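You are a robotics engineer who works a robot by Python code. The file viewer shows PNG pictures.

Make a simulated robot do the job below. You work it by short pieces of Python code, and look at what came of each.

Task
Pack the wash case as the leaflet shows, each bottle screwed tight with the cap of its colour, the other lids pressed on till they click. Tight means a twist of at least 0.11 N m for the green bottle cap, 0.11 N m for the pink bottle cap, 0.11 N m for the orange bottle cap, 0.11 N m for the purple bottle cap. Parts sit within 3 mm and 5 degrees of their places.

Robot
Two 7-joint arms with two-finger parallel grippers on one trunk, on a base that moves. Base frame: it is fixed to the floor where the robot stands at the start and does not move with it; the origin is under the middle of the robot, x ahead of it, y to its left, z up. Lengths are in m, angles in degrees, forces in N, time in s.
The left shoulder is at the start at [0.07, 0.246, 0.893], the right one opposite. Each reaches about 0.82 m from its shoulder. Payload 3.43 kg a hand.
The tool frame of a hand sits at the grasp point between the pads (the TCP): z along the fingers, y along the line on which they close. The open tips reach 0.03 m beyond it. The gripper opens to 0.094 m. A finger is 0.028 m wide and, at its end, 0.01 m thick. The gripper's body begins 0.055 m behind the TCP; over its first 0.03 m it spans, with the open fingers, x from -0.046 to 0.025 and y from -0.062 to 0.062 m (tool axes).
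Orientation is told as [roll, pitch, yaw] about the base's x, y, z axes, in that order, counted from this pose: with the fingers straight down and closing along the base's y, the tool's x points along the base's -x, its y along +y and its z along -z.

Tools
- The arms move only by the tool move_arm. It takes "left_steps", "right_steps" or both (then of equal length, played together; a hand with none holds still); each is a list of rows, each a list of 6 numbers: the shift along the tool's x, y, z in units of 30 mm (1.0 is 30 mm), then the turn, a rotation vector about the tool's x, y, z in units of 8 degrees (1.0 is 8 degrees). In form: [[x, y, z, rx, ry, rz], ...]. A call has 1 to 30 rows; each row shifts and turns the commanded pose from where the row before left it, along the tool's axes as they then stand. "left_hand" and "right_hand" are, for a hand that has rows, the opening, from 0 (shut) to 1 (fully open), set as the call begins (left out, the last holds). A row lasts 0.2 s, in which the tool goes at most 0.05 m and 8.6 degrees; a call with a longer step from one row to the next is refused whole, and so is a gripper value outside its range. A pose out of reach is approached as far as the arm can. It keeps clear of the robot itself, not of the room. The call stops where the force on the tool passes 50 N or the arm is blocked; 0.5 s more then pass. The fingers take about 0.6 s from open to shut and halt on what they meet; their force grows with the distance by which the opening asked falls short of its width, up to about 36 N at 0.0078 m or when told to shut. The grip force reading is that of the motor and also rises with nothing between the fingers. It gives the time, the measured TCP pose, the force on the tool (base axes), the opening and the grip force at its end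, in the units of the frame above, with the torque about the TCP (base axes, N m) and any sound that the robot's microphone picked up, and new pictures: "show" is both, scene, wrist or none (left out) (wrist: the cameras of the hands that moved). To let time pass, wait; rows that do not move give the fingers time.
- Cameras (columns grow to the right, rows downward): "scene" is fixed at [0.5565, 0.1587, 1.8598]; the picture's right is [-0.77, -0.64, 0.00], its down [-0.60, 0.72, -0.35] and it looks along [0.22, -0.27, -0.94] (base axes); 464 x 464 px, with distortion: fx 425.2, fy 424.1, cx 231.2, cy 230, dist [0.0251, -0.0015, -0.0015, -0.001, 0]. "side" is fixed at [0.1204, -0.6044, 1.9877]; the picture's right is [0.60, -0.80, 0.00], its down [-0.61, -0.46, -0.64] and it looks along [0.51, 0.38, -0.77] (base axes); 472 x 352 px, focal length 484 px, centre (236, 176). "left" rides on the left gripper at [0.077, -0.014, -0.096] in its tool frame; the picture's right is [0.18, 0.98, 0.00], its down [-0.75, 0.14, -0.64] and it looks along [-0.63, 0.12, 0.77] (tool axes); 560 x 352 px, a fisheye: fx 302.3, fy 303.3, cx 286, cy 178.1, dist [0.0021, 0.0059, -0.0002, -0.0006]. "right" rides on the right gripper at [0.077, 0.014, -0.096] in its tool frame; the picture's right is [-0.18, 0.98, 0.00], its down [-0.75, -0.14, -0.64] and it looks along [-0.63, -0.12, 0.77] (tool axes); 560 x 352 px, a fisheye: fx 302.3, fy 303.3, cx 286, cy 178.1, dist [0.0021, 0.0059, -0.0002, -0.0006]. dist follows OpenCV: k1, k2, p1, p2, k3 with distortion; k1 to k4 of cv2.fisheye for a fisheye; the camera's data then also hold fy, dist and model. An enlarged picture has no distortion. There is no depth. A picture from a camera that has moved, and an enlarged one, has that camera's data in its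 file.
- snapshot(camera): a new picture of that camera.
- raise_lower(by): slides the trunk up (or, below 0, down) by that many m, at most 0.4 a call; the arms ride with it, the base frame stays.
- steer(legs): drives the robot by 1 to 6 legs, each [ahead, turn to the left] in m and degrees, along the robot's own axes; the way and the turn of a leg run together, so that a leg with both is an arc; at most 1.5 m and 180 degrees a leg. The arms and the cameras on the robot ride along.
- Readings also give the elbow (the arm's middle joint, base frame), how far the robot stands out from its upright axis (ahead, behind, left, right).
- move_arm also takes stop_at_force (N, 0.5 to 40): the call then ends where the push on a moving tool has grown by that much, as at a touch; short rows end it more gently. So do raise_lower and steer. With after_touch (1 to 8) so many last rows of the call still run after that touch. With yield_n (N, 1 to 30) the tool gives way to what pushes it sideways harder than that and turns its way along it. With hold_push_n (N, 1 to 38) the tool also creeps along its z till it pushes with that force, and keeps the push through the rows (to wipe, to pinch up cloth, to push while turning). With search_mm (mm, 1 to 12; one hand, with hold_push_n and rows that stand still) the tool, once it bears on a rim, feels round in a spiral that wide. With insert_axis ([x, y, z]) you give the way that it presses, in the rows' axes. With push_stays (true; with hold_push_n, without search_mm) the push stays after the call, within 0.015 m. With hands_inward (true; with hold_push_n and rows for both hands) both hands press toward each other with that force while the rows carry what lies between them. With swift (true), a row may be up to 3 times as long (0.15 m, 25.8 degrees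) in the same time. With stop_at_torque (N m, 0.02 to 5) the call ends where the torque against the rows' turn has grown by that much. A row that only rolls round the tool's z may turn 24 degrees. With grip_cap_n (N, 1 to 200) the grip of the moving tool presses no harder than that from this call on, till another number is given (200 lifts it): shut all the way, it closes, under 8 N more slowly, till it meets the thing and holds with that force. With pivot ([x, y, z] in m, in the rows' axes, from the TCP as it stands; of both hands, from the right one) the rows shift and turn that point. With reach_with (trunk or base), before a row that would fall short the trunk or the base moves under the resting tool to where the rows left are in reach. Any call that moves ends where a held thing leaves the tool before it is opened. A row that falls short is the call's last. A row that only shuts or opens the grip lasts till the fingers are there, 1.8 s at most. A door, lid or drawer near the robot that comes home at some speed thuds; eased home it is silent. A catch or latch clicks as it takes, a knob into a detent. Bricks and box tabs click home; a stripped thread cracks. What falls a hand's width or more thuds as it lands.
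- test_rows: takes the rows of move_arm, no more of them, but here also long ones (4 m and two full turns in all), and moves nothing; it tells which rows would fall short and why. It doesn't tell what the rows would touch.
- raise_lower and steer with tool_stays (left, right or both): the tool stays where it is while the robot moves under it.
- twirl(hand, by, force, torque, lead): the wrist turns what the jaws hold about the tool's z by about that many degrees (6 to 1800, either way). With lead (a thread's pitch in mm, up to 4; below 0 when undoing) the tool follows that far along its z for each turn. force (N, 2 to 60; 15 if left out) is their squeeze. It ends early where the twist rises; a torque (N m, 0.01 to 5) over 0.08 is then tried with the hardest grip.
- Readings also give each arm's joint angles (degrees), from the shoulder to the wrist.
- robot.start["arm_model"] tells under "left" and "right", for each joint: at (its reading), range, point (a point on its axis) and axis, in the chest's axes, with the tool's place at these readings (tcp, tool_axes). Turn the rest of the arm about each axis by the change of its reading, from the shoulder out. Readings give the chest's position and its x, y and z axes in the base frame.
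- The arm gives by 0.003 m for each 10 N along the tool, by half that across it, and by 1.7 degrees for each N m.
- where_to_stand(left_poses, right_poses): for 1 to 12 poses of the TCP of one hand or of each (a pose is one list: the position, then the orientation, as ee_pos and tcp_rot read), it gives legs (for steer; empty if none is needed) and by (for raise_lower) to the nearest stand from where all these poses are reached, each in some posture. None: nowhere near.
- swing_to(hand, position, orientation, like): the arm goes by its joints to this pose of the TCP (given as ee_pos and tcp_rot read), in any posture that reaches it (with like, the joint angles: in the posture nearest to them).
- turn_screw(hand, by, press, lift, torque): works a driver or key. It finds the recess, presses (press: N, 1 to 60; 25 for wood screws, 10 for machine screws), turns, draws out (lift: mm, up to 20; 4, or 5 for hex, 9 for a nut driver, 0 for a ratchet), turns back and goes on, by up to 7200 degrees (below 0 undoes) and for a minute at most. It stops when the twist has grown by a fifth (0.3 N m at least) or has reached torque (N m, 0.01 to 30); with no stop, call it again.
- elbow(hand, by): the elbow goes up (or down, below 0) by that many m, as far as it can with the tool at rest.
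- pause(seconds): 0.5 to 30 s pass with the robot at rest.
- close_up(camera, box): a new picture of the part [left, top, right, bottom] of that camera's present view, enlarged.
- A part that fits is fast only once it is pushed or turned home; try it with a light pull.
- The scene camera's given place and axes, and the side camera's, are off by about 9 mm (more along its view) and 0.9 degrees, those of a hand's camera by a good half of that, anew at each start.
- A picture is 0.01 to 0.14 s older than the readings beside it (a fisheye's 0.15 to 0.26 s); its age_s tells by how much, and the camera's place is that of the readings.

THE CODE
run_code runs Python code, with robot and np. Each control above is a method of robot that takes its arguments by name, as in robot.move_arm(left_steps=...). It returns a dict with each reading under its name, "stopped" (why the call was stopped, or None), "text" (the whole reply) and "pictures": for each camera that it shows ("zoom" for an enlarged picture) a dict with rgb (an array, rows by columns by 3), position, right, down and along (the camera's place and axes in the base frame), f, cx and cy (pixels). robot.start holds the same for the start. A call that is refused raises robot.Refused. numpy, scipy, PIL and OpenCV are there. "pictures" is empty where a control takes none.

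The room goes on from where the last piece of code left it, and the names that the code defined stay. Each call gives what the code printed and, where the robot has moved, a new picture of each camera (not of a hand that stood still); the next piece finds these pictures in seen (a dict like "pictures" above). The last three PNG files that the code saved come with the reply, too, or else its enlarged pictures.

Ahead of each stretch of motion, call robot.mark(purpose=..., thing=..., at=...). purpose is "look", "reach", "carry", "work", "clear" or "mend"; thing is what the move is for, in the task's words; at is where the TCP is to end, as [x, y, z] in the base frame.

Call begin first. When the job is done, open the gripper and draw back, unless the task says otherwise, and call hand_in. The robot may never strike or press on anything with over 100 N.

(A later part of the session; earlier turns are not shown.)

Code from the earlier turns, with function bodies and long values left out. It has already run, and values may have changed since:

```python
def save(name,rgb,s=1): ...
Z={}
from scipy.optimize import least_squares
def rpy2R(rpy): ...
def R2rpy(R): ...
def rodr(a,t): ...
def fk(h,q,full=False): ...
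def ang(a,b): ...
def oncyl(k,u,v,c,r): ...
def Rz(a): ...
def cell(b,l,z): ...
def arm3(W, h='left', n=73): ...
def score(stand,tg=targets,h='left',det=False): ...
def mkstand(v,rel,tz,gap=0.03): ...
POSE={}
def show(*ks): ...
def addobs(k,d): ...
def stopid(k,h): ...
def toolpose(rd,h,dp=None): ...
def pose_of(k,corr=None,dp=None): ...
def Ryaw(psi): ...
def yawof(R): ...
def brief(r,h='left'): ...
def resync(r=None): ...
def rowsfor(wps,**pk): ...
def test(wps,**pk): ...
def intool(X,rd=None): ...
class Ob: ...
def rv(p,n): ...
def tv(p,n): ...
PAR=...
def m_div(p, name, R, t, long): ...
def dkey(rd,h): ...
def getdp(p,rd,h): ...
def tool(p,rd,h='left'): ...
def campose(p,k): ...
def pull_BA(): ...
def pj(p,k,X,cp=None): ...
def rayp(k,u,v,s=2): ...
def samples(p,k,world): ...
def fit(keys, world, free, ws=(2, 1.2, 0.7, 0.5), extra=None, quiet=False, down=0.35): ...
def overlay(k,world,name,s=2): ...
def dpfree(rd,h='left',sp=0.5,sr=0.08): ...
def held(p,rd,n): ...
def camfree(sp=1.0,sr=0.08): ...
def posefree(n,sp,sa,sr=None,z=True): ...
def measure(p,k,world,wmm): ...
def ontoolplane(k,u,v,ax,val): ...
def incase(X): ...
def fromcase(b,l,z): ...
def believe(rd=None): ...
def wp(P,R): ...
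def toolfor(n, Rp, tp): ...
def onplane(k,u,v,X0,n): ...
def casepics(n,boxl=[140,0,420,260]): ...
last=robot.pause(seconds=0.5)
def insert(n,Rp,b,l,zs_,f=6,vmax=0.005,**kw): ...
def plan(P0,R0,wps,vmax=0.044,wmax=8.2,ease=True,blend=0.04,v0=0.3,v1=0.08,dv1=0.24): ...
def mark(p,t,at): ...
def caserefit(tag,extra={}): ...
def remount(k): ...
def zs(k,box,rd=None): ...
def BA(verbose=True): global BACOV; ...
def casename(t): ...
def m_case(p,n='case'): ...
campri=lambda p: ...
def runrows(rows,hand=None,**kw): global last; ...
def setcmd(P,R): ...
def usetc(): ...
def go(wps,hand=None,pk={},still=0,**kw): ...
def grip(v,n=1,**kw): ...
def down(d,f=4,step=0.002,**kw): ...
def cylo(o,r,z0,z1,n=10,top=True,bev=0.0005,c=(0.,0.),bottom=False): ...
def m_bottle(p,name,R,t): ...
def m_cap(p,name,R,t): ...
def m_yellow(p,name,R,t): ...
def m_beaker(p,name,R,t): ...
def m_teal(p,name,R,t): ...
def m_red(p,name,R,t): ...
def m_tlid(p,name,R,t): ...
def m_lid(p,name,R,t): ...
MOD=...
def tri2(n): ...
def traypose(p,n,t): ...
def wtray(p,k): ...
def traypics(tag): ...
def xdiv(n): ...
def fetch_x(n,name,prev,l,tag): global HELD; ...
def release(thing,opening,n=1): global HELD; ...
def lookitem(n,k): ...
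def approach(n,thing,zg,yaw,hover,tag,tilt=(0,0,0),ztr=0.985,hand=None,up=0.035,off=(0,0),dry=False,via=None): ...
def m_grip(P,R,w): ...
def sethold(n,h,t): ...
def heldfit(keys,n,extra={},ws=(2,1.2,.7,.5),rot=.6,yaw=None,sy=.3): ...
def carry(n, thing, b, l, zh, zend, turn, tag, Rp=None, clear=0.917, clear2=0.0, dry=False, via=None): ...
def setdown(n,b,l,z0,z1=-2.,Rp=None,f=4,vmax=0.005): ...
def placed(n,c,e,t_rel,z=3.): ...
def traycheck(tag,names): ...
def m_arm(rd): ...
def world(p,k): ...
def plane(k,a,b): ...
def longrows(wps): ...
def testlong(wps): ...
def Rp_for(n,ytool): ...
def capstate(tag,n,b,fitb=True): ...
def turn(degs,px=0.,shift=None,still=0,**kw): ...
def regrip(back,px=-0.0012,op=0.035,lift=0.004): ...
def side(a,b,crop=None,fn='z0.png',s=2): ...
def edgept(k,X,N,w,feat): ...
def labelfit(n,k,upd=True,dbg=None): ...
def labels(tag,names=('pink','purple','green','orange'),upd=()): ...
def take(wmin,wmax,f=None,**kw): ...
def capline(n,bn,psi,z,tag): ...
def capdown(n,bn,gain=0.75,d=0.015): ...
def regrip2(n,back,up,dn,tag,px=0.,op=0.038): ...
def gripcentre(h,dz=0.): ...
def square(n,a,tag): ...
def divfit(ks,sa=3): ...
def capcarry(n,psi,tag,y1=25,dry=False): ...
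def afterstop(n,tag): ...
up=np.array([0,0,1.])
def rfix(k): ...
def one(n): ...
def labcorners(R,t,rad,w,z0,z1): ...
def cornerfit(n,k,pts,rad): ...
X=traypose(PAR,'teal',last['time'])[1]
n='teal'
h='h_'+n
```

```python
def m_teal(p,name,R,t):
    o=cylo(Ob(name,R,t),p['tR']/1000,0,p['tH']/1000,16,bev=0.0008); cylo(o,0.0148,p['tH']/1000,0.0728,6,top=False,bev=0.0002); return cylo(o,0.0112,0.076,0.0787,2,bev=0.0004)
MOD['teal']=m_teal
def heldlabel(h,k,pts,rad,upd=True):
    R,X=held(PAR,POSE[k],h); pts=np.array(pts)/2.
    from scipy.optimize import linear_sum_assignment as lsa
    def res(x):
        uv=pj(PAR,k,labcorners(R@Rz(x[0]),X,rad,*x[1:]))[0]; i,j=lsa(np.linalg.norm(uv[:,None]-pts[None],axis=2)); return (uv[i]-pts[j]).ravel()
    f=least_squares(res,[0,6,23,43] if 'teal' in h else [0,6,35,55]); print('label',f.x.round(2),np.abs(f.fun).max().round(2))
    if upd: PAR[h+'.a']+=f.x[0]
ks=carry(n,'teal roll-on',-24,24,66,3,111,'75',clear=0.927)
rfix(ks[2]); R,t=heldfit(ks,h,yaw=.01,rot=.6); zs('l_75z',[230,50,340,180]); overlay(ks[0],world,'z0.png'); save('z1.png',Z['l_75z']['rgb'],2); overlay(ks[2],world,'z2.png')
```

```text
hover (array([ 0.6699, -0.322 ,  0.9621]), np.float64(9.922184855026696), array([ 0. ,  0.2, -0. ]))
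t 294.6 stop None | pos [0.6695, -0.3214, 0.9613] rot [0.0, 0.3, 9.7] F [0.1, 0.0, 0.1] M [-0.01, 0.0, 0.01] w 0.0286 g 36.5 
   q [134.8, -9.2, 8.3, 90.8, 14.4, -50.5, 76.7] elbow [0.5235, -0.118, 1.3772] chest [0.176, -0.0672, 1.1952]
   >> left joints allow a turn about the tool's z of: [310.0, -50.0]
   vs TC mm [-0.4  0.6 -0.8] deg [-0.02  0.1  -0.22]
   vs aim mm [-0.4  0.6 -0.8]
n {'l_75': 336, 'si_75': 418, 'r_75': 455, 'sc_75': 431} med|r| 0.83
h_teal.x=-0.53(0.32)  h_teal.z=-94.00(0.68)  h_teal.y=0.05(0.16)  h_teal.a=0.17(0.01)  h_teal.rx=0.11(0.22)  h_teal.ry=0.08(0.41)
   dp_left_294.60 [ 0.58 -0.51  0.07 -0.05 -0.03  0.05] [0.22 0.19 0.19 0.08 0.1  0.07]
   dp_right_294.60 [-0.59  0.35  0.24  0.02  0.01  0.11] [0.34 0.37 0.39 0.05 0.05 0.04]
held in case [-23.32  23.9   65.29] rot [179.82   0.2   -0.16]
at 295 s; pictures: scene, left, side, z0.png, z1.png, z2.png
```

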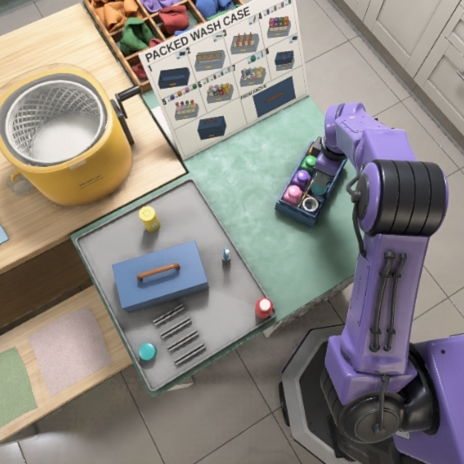

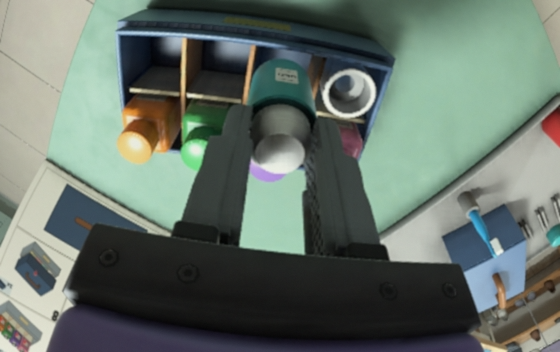

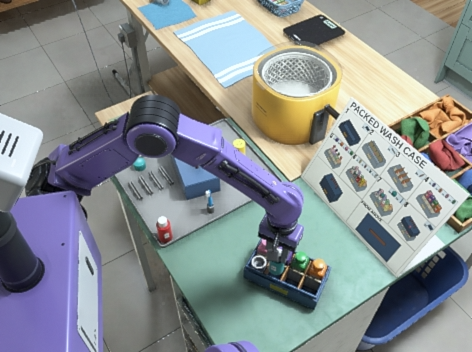

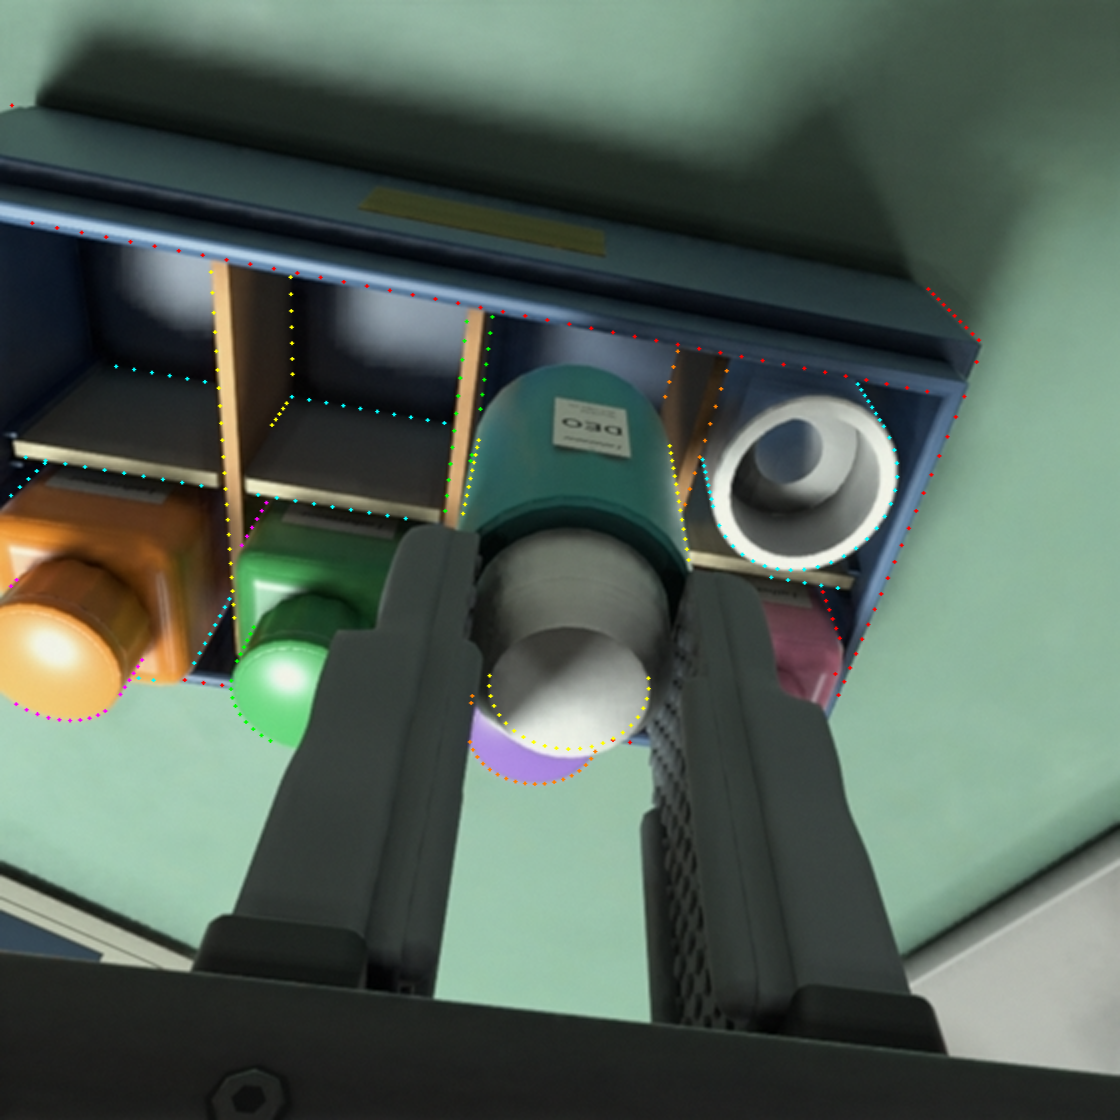

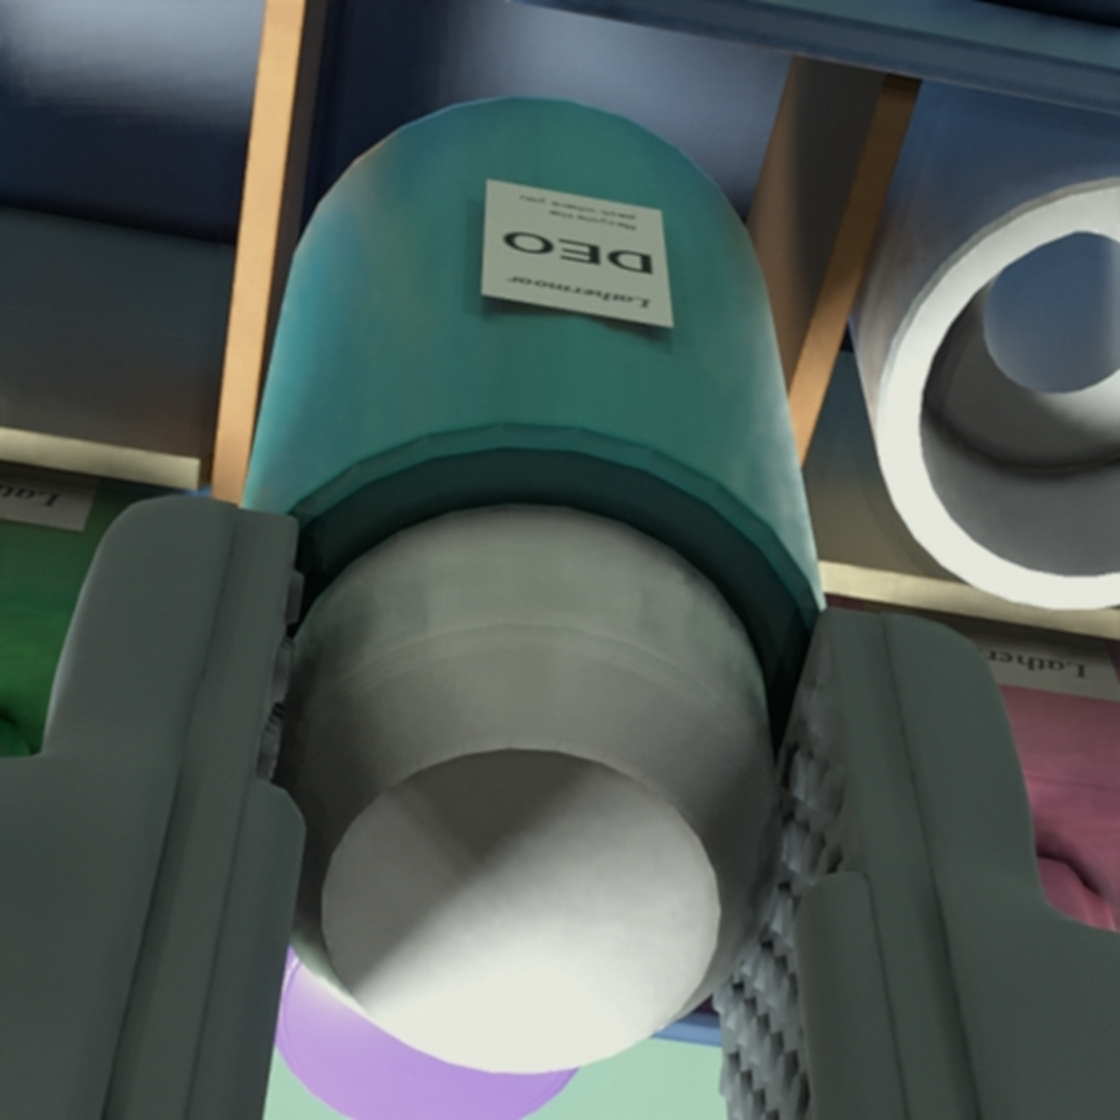

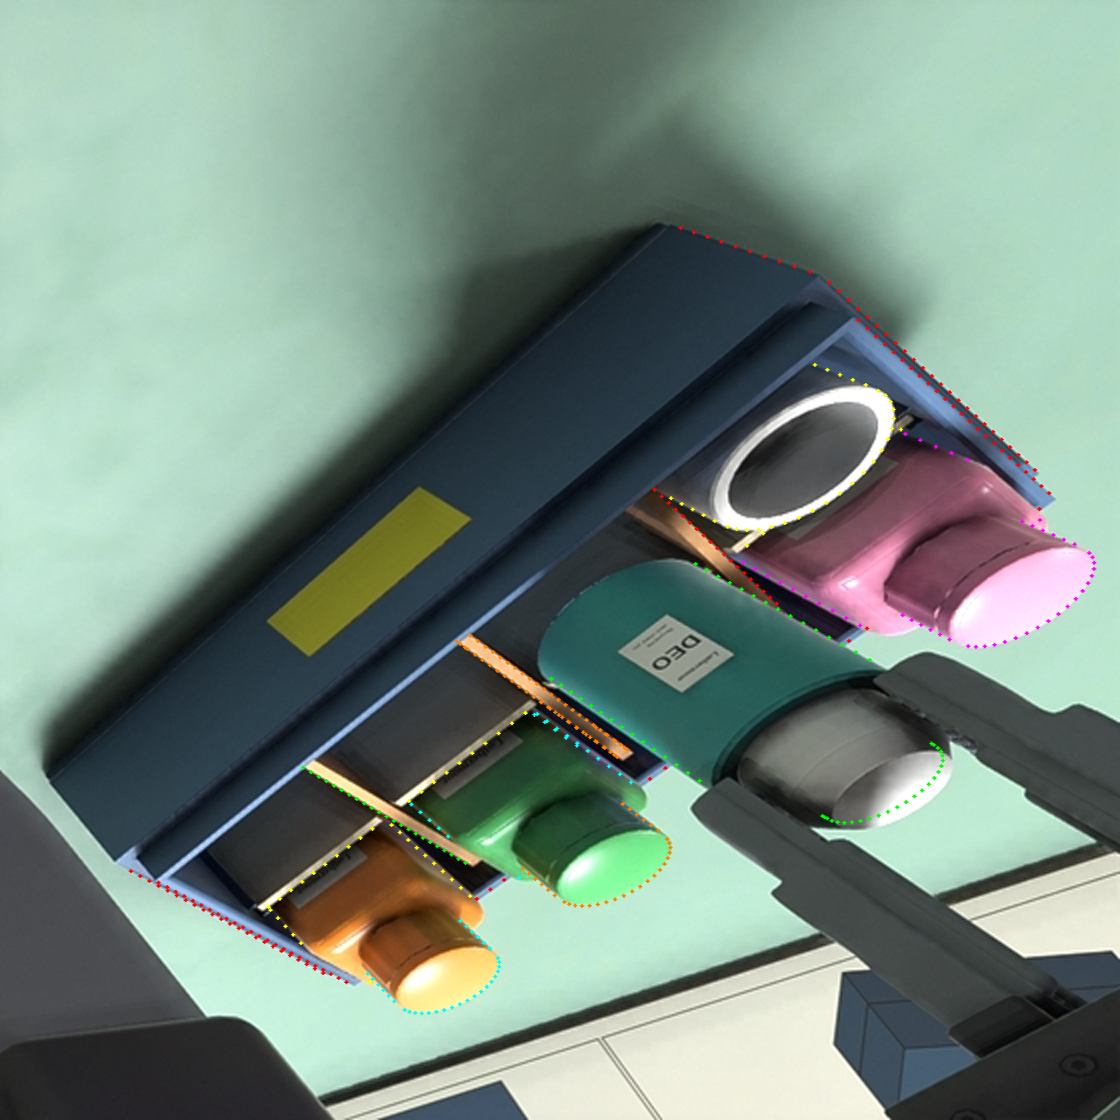

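```python
def m_teal(p,name,R,t):
    o=cylo(Ob(name,R,t),p['tR']/1000,0,p['tH']/1000,16,bev=0.0008); cylo(o,0.0148,p['tH']/1000,0.074,6,top=False,bev=0.0002); return cylo(o,0.011,0.078,0.0808,2,bev=0.0004)
MOD['teal']=m_teal
heldlabel(h,'l_75z',[(487,180),(661,210),(673,326),(481,293)],19.4)
c,e=setdown(n,-24,24,66,z1=-2,f=3)
ks=casepics('76'); rfix(ks[2]); R,t=heldfit(ks,h,yaw=.01,rot=.3); overlay(ks[0],world,'z0.png')
```

```text
label [ 0.67  6.06 22.72 42.41] 0.68
t 298.4 stop stopped in row 16 (left hand): the force on the tool changed by as much as was asked; the commanded pose now lies on the row's line, as far along as the tool got | pos [0.6684, -0.3229, 0.8993] rot [0.3, 0.1, 9.3] F [-0.6, 0.1, 0.4] M [0.01, 0.02, -0.01] w 0.0286 g 36.1 
   q [125.9, -10.1, 7.5, 88.0, 10.9, -43.6, 75.7] elbow [0.5382, -0.1368, 1.3356] chest [0.1757, -0.0671, 1.1948]
   >> left joints allow a turn about the tool's z of: [300.0, -60.0]
   >> stopped in row 16 (left hand): the force on the tool changed by as much as was asked; the commanded pose now lies on the row's line, as far along as the tool got
   vs TC mm [-0.4 -0.9  4.3] deg [ 0.12  0.11 -0.09]
   vs aim mm [-0.7 -0.7  5.2]
   part in case [-24.9  23.8   3.2] [-179.9    0.     0.2]
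n {'l_76': 220, 'si_76': 299, 'r_76': 361, 'sc_76': 352} med|r| 0.84
h_teal.x=-0.95(0.27)  h_teal.z=-93.58(0.32)  h_teal.y=-0.10(0.21)  h_teal.a=0.85(0.01)  h_teal.rx=0.15(0.18)  h_teal.ry=0.07(0.27)
   dp_left_298.40 [-0.04  0.61 -0.87  0.03  0.01 -0.03] [0.15 0.14 0.18 0.09 0.11 0.08]
   dp_right_298.40 [-0.54  0.34  0.24  0.03  0.    0.11] [0.34 0.38 0.39 0.05 0.05 0.04]
held in case [-24.37  24.6    2.77] rot [-179.97    0.03    0.18]
at 298 s; pictures: scene, left, side, z0.png
```

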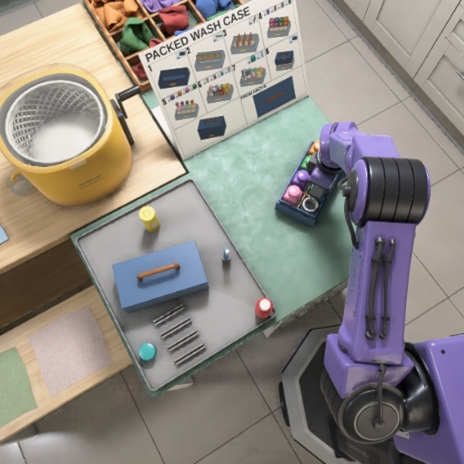

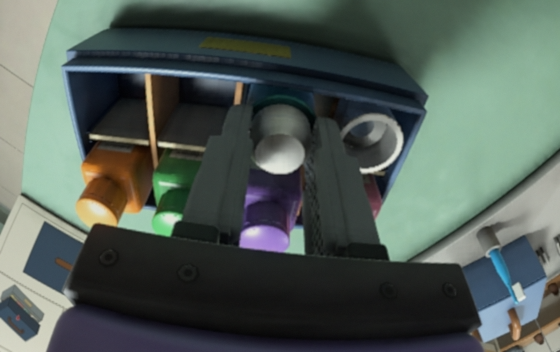

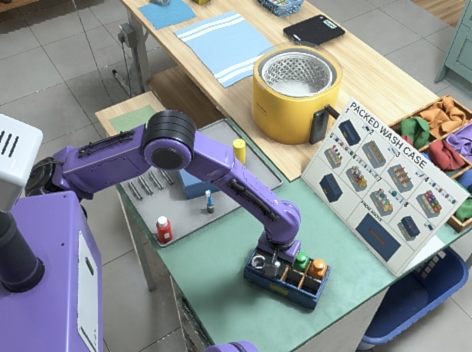

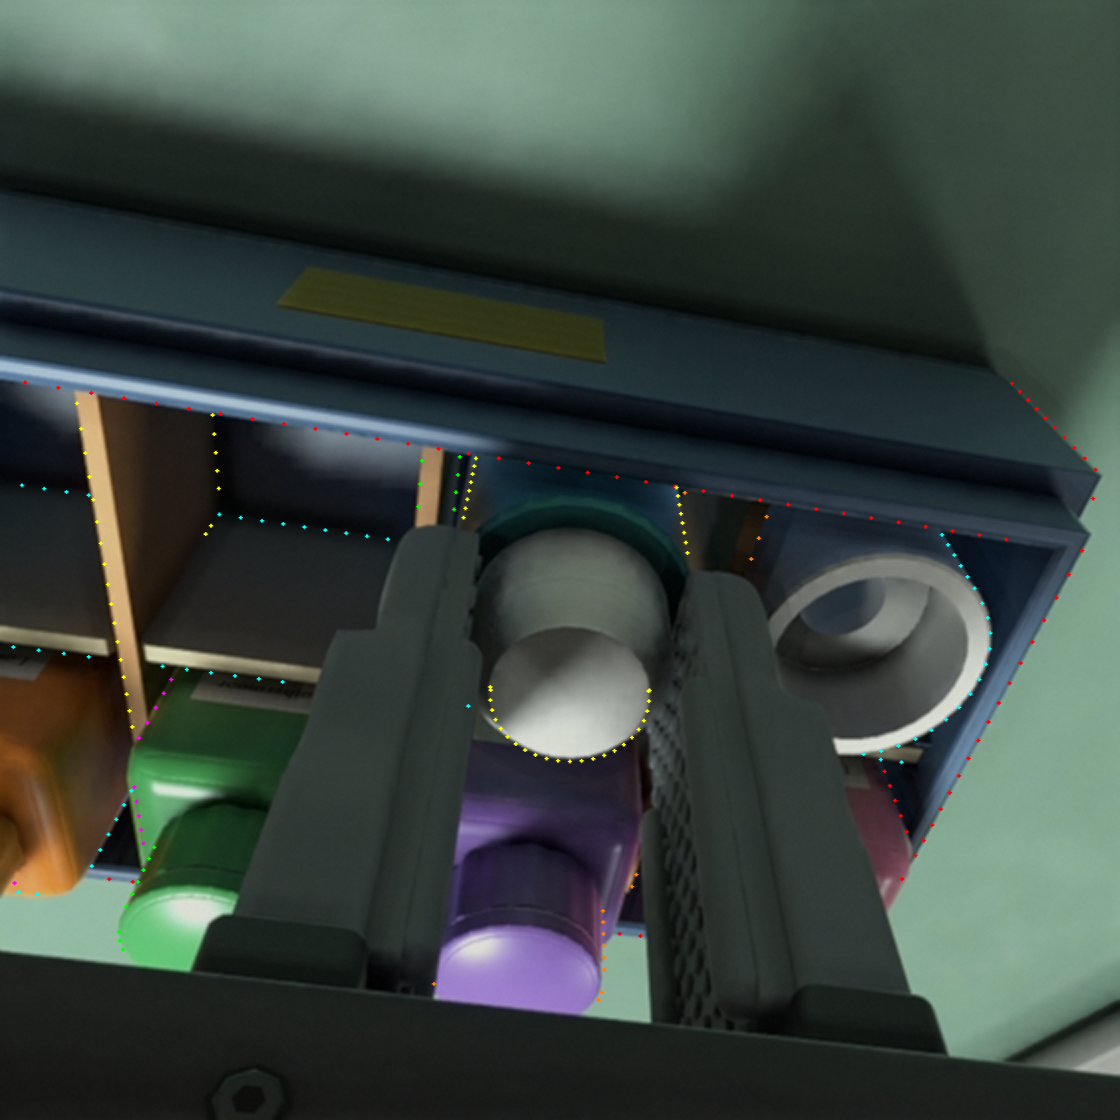

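```python
zs('l_76t',[462,218,552,308]); c=incase(t); e=[-180.]
t_rel=release('teal roll-on',0.052); placed('teal',c,e,t_rel)
approach('yellow','yellow talc',0.064,-12.6,0.031,'77',ztr=0.975,up=0.04)
rfix('r_77a'); caserefit('77a',{'c_teal.x':(None,1),'c_teal.y':(None,1)}); zs('l_77z',[225,45,345,185]); save('z1.png',Z['l_77z']['rgb'],2); save('z2.png',Z['l_76t']['rgb'],2)
```

```text
t 298.9 stop None | pos [0.6684, -0.3231, 0.899] rot [0.3, 0.1, 9.3] F [0.2, 0.3, 0.3] M [0.02, 0.05, 0.0] w 0.0516 g 0.1 
   q [125.8, -10.2, 7.5, 87.9, 10.9, -43.6, 75.8] elbow [0.5382, -0.1368, 1.3356] chest [0.1758, -0.0672, 1.1949]
   >> left joints allow a turn about the tool's z of: [300.0, -60.0]
   vs TC mm [ 0.  -0.2 -0.3] deg [ 0.1   0.09 -0.08]
t 302.5 stop None | pos [0.9496, 0.0071, 0.9308] rot [0.1, -0.2, -12.4] F [0.2, 0.3, 0.5] M [0.01, 0.03, -0.06] w 0.0516 g 0.0 
   q [123.3, 40.0, -6.1, 62.5, -1.4, -64.1, 20.4] elbow [0.6676, 0.0745, 1.2936] chest [0.1759, -0.0668, 1.1954]
   >> left joints allow a turn about the tool's z of: [220.0, -170.0]
   vs TC mm [0.8 0.8 0.5] deg [ 0.05 -0.22  0.2 ]
   vs aim mm [0.8 0.8 0.5]
n {'l_77': 58} med|r| 0.53
t_yellow.x=952.68(0.35)  t_yellow.y=5.00(0.13)
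   dp_left_302.50 [-0.   -0.   -0.21  0.   -0.   -0.  ] [0.01 0.01 0.44 0.01 0.01 0.01]
   moved by [2.0566 0.0643]
n {'sc_77a': 699, 'si_77a': 556, 'r_77a': 517} med|r| 0.8
case.x=697.34(0.04)  case.y=-341.49(0.05)  case.a=10.11(0.03)  c_teal.x=-24.27(0.13)  c_teal.y=24.20(0.14)
   dp_right_302.50 [-0.37  0.17  0.14  0.01  0.01  0.08] [0.33 0.37 0.38 0.05 0.05 0.04]
at 303 s; pictures: scene, left, side, z0.png, z1.png, z2.png
```

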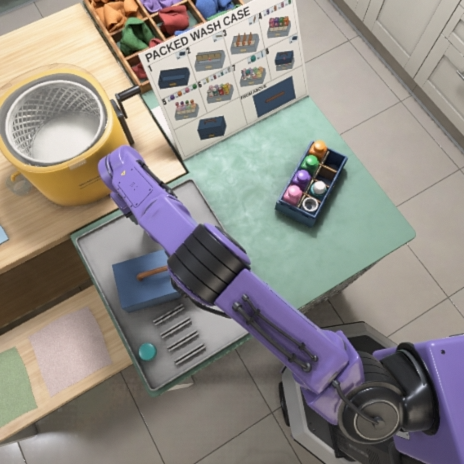

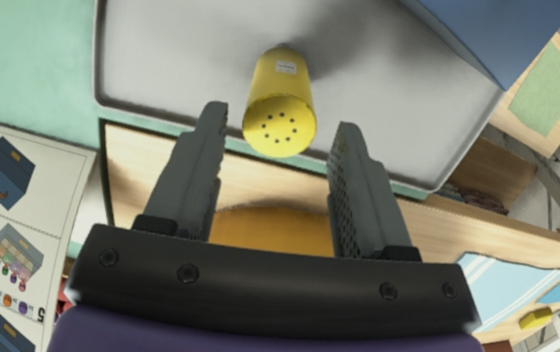

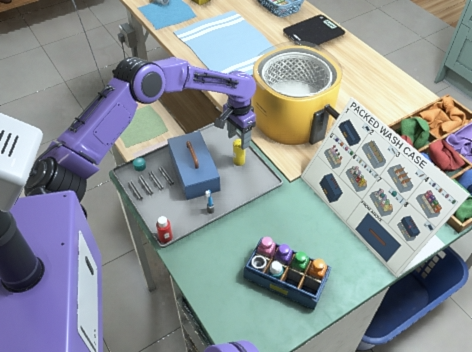

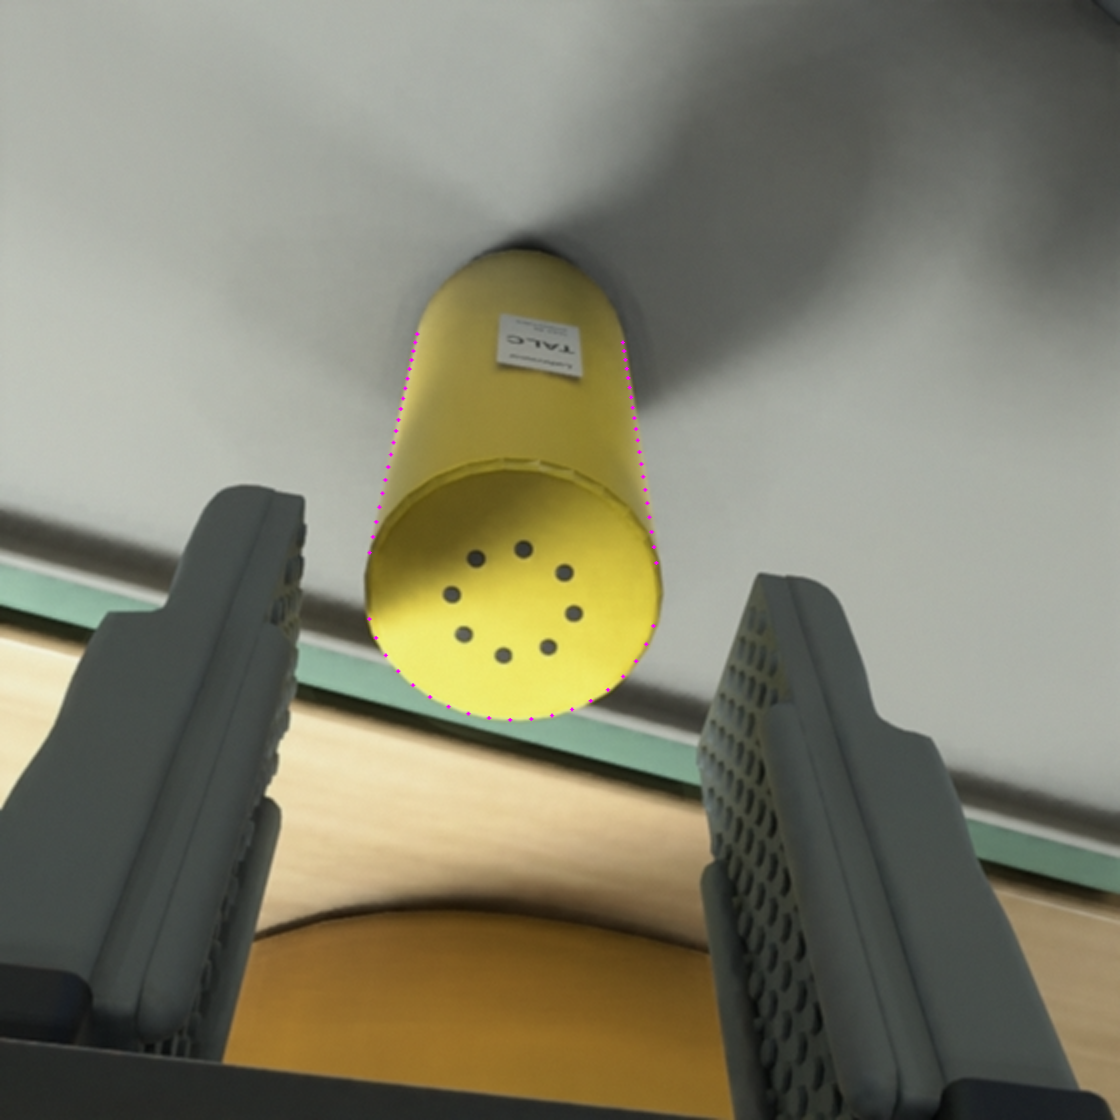

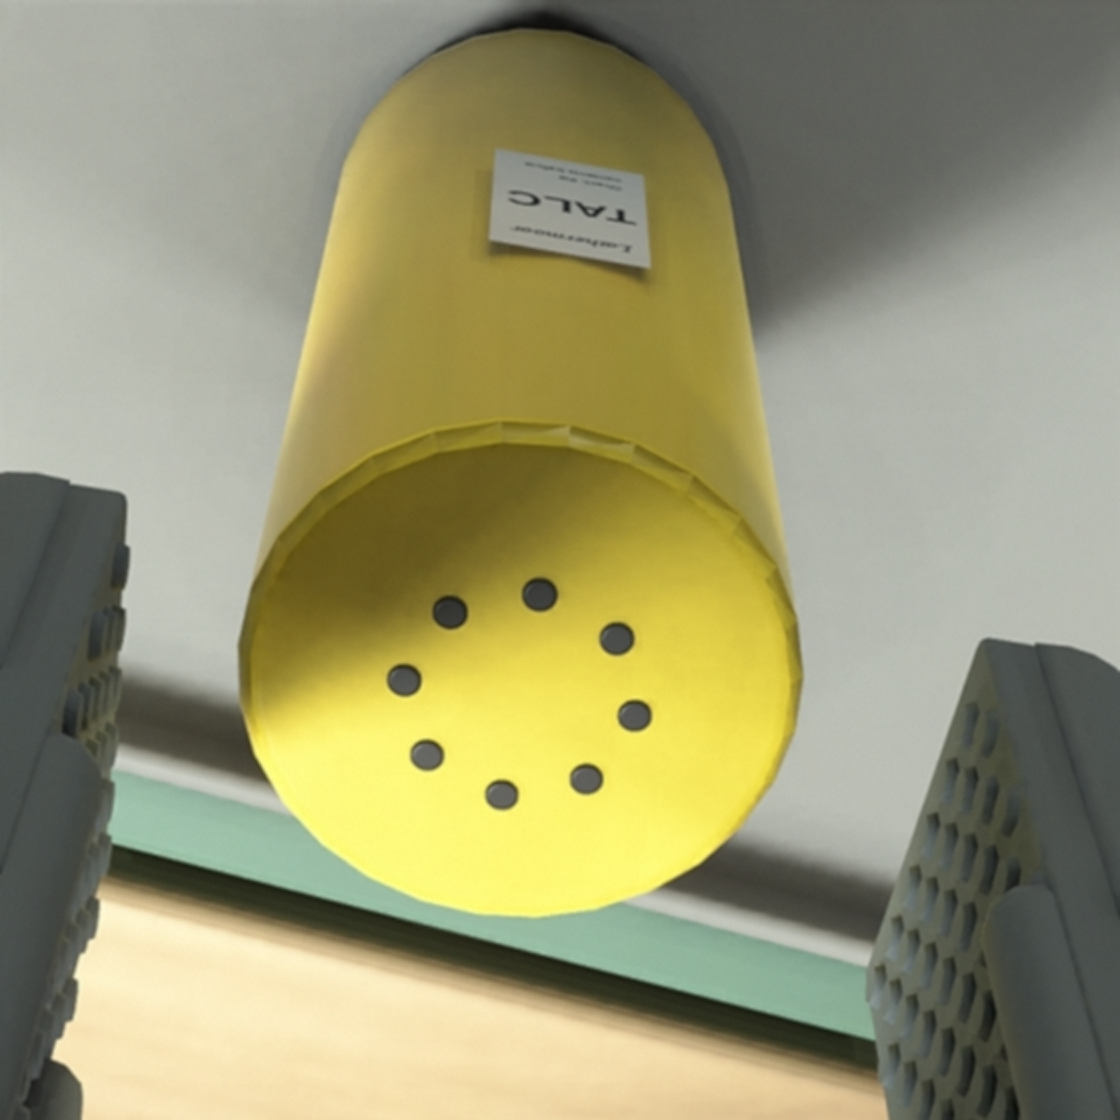

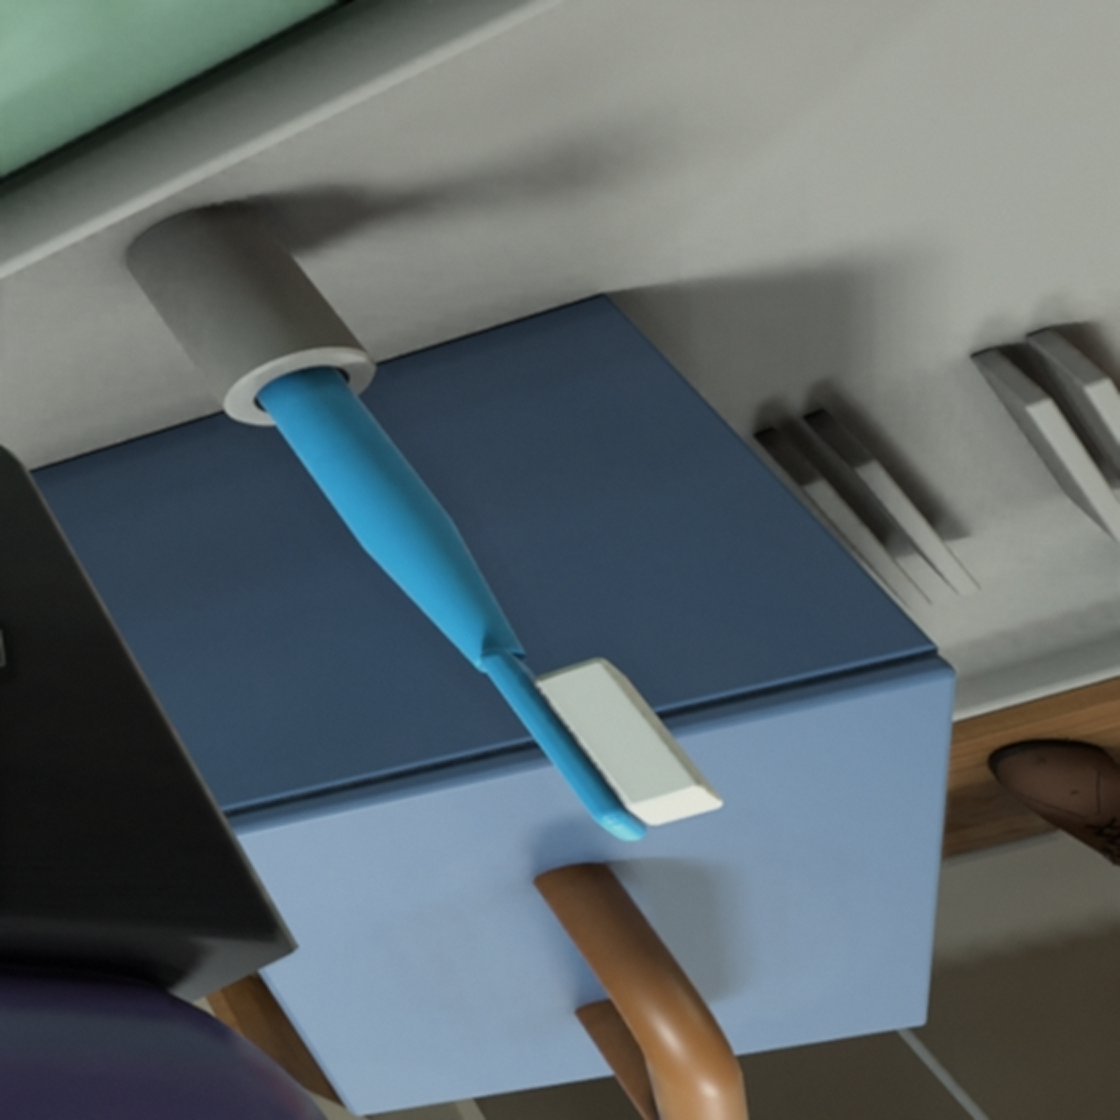

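```python
xy_=cornerfit('yellow','l_77z',[(496,149),(643,175),(651,268),(489,241)],19.4)
take(0.034,0.040); n='yellow'; h='h_'+n
carry(n,'yellow talc',-24,-72,66,3,23,'78',clear=0.927,dry=True)
ks=carry(n,'yellow talc',-24,-72,66,3,23,'78',clear=0.927)
rfix(ks[2]); R,t=heldfit(ks,h,yaw=.01,rot=.6); zs('l_78z',[225,45,345,185]); overlay(ks[0],world,'z0.png'); save('z1.png',Z['l_78z']['rgb'],2); overlay(ks[2],world,'z2.png')
```

```text
n {'l_77z': 59} med|r| 0.48
t_yellow.x=952.67(0.16)  t_yellow.y=4.93(0.09)
  was [952.7   5. ]
yellow label dir was 167.4 [167.27   5.97  38.05  57.64] res px 0.86
t 303.9 stop None | pos [0.9505, 0.0045, 0.899] rot [0.1, -0.1, -12.9] F [-0.5, 0.0, 0.1] M [-0.03, -0.02, 0.01] w 0.0516 g 0.1 
   q [117.4, 40.2, -3.7, 59.8, -1.0, -61.6, 18.5] elbow [0.6753, 0.0656, 1.2713] chest [0.1758, -0.067, 1.1954]
   >> left joints allow a turn about the tool's z of: [210.0, -170.0]
   vs TC mm [ 0.2 -1.2 -0.2] deg [ 0.12 -0.3  -0.13]
   vs aim mm [-0.4 -1.8 -0.3]
t 304.5 stop None | pos [0.9507, 0.0045, 0.8989] rot [0.1, -0.1, -12.9] F [-1.1, 0.2, 0.0] M [-0.02, 0.02, 0.0] w 0.0379 g 36.4 
   q [117.3, 40.2, -3.6, 59.7, -1.0, -61.7, 18.4] elbow [0.6737, 0.0688, 1.2692] chest [0.1757, -0.0669, 1.1954]
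   >> left joints allow a turn about the tool's z of: [210.0, -170.0]
   vs TC mm [ 0.3 -0.8 -0.3] deg [ 0.1  -0.26 -0.11]
in hand [  0.4  -1.6 -93.6] [ 0.1 -0.1  0.2]
hover (array([ 0.6866, -0.4165,  0.9617]), np.float64(9.94061386534506), array([ 0. , -0.1,  0. ]))
19 rows: every row is in reach
hover (array([ 0.6866, -0.4165,  0.9617]), np.float64(9.94061386534506), array([ 0. , -0.1,  0. ]))
t 308.8 stop None | pos [0.6864, -0.4155, 0.9609] rot [0.0, -0.4, 10.1] F [0.2, -1.2, -1.9] M [-0.03, 0.0, 0.03] w 0.0379 g 35.8 
   q [119.7, -15.0, 7.5, 61.3, 19.0, -67.1, 86.8] elbow [0.5331, -0.1612, 1.3065] chest [0.1756, -0.0672, 1.1947]
   >> left joints allow a turn about the tool's z of: [300.0, -60.0]
   vs TC mm [-0.2  1.  -0.8] deg [ 0.05 -0.3   0.16]
   vs aim mm [-0.2  1.  -0.8]
n {'l_78': 253, 'si_78': 435, 'r_78': 482, 'sc_78': 668} med|r| 0.96
h_yellow.x=0.43(0.35)  h_yellow.z=-93.57(0.36)  h_yellow.y=0.04(0.22)  h_yellow.a=0.17(0.01)  h_yellow.rx=-0.03(0.24)  h_yellow.ry=-0.08(0.34)
   dp_left_308.80 [ 0.05  0.43  0.4   0.01 -0.03  0.01] [0.26 0.23 0.33 0.1  0.1  0.09]
   dp_right_308.80 [-0.26  0.3   0.12  0.03  0.    0.11] [0.35 0.37 0.39 0.05 0.05 0.04]
held in case [-23.35 -70.55  65.66] rot [-179.83   -0.35    0.03]
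at 309 s; pictures: scene, left, side, z0.png, z1.png, z2.png
```

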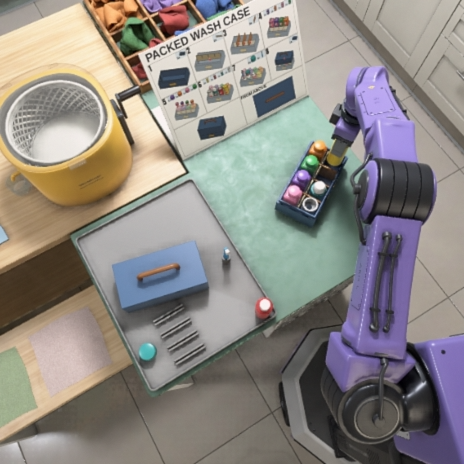

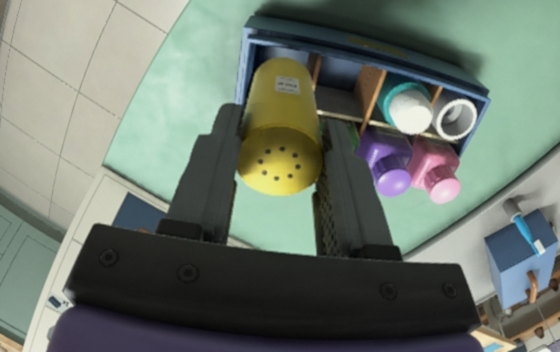

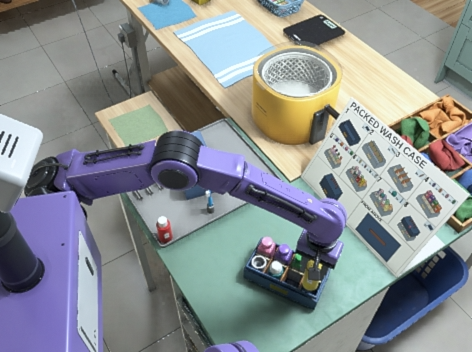

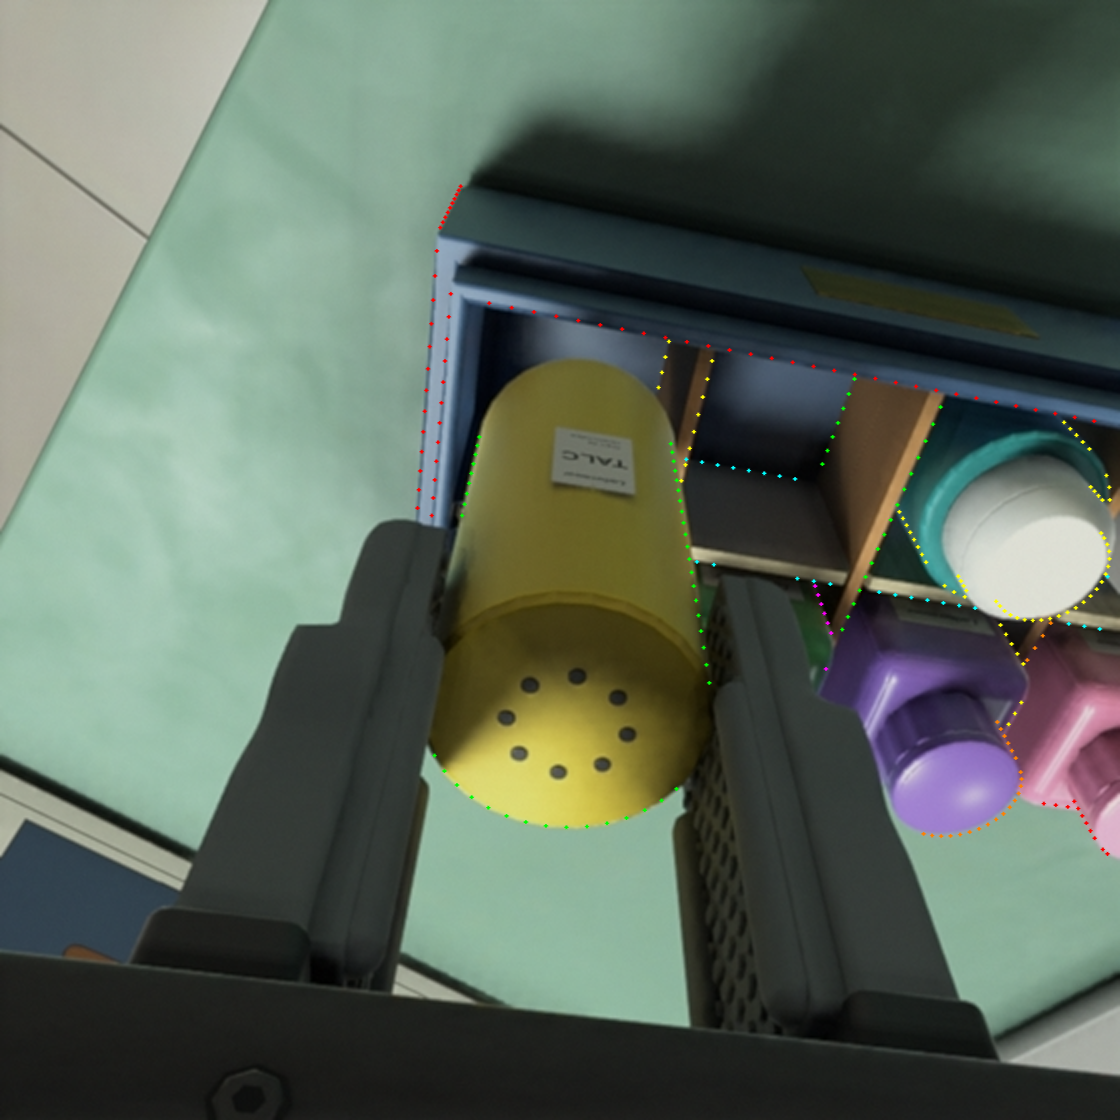

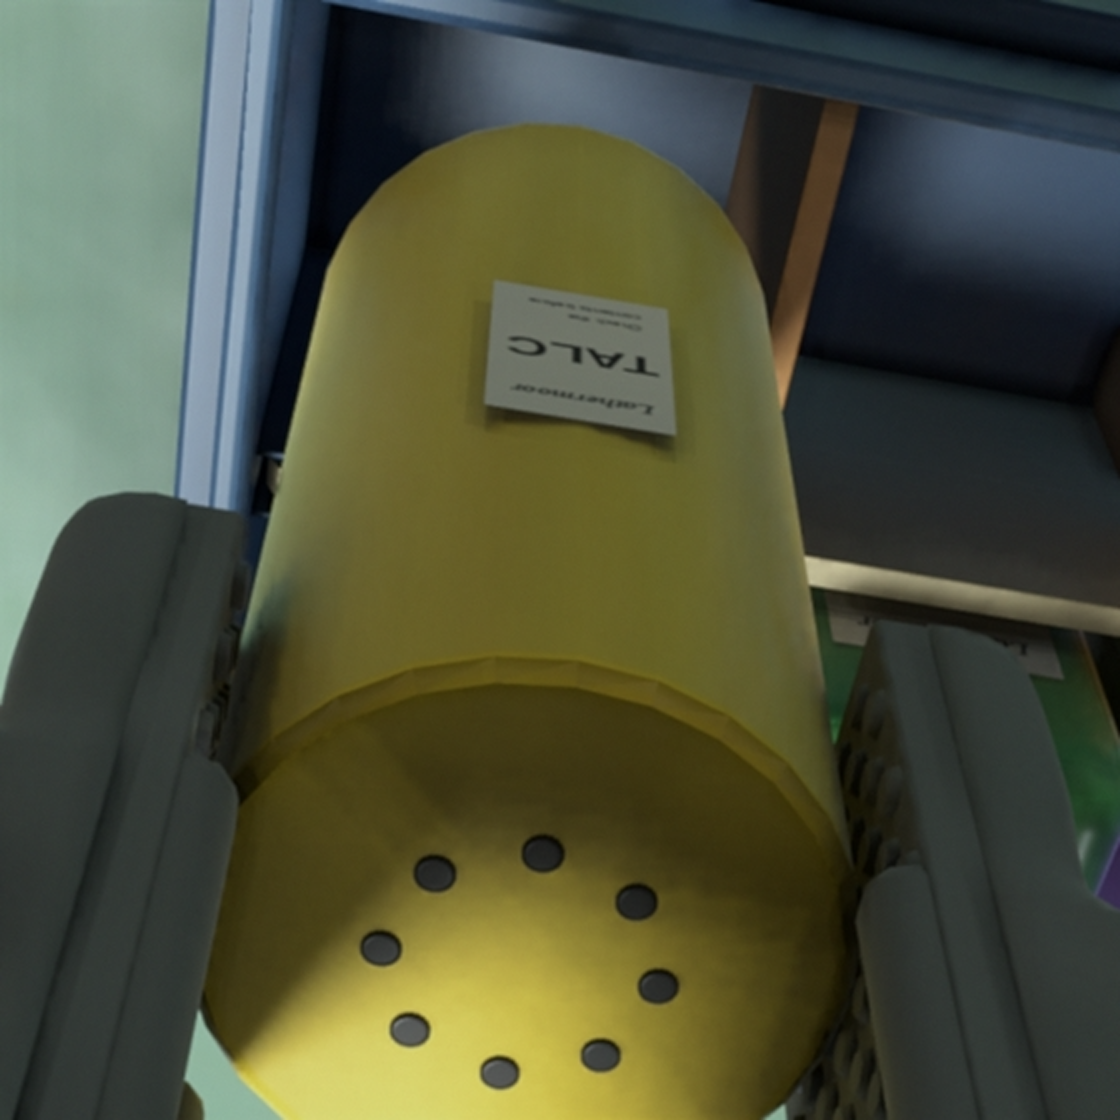

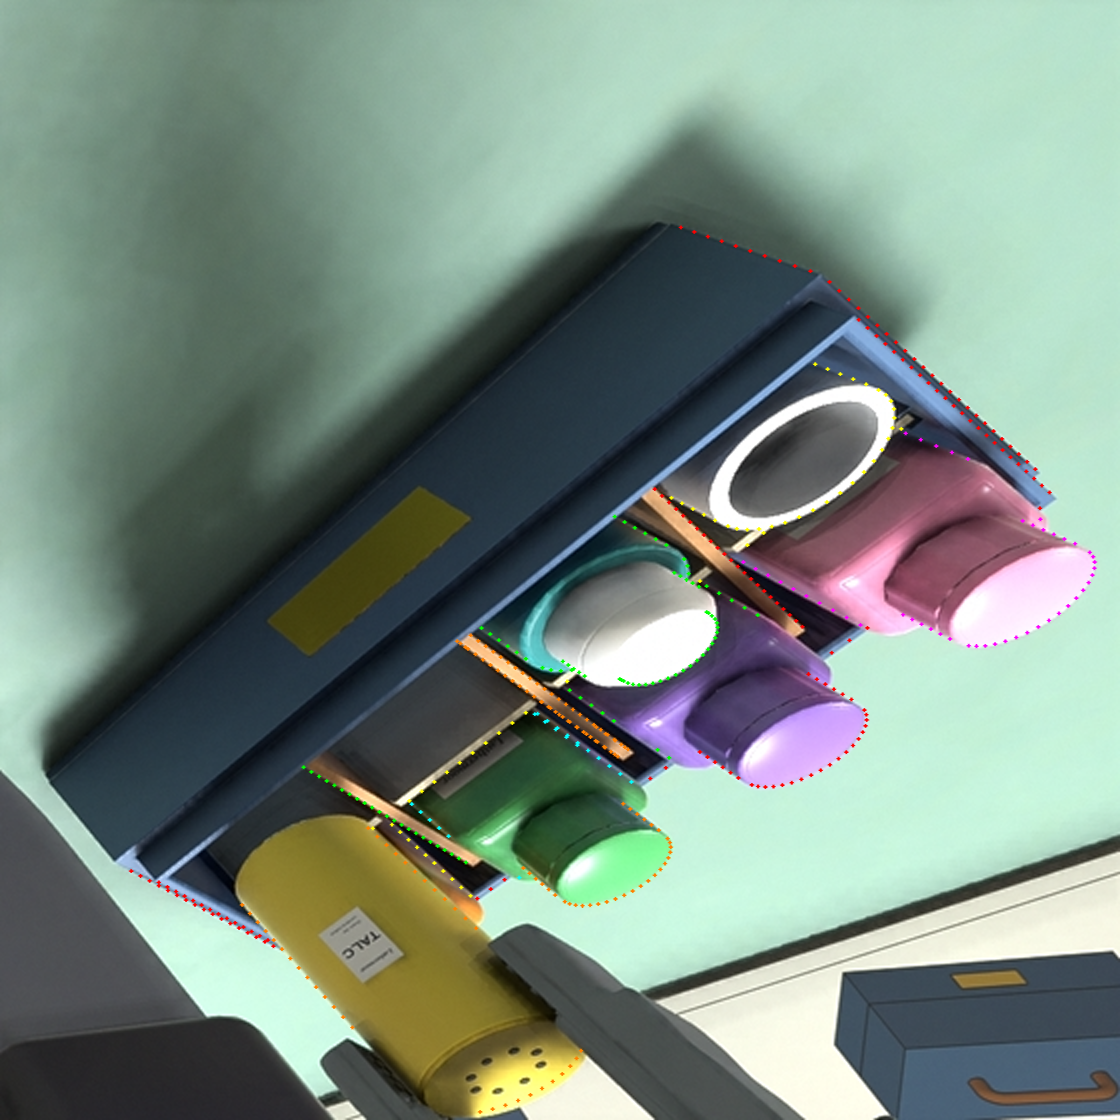

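```python
heldlabel(h,'l_78z',[(494,280),(668,310),(677,436),(484,404)],19.4)
c,e=setdown(n,-24,-72,66,z1=-2,f=3)
ks=casepics('79'); rfix(ks[2]); R,t=heldfit(ks,h,yaw=.01,rot=.3); overlay(ks[0],world,'z0.png'); traycheck('79',[])
```

```text
label [-0.04  6.07 37.37 57.35] 0.54
t 312.5 stop stopped in row 16 (left hand): the force on the tool changed by as much as was asked; the commanded pose now lies on the row's line, as far along as the tool got | pos [0.6875, -0.4177, 0.9] rot [-0.3, 0.0, 9.9] F [0.2, 0.1, -0.5] M [0.06, -0.03, 0.01] w 0.0379 g 36.0 
   q [110.8, -13.3, 9.7, 57.0, 11.6, -62.3, 87.9] elbow [0.5455, -0.1659, 1.2655] chest [0.1742, -0.0666, 1.1925]
   >> left joints allow a turn about the tool's z of: [290.0, -90.0]
   >> stopped in row 16 (left hand): the force on the tool changed by as much as was asked; the commanded pose now lies on the row's line, as far along as the tool got
   vs TC mm [ 1.2 -0.1  5.9] deg [-0.23 -0.25  0.06]
   vs aim mm [ 0.9 -1.2  6.4]
   part in case [-23.5 -73.8   4.4] [179.9   0.1  -0.3]
n {'l_79': 160, 'si_79': 308, 'r_79': 448, 'sc_79': 565} med|r| 0.82
h_yellow.x=0.28(0.32)  h_yellow.z=-93.44(0.33)  h_yellow.y=0.10(0.19)  h_yellow.a=0.13(0.01)  h_yellow.rx=-0.06(0.20)  h_yellow.ry=-0.11(0.27)
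   dp_left_312.50 [-1.06  0.21 -0.91 -0.02  0.02  0.03] [0.23 0.13 0.24 0.09 0.11 0.1 ]
   dp_right_312.50 [-0.42  0.32  0.15  0.03  0.01  0.11] [0.35 0.37 0.39 0.05 0.05 0.04]
held in case [-24.38 -73.52   3.57] rot [179.95   0.13  -0.26]
at 312 s; pictures: scene, left, side, z0.png, z2.png
```

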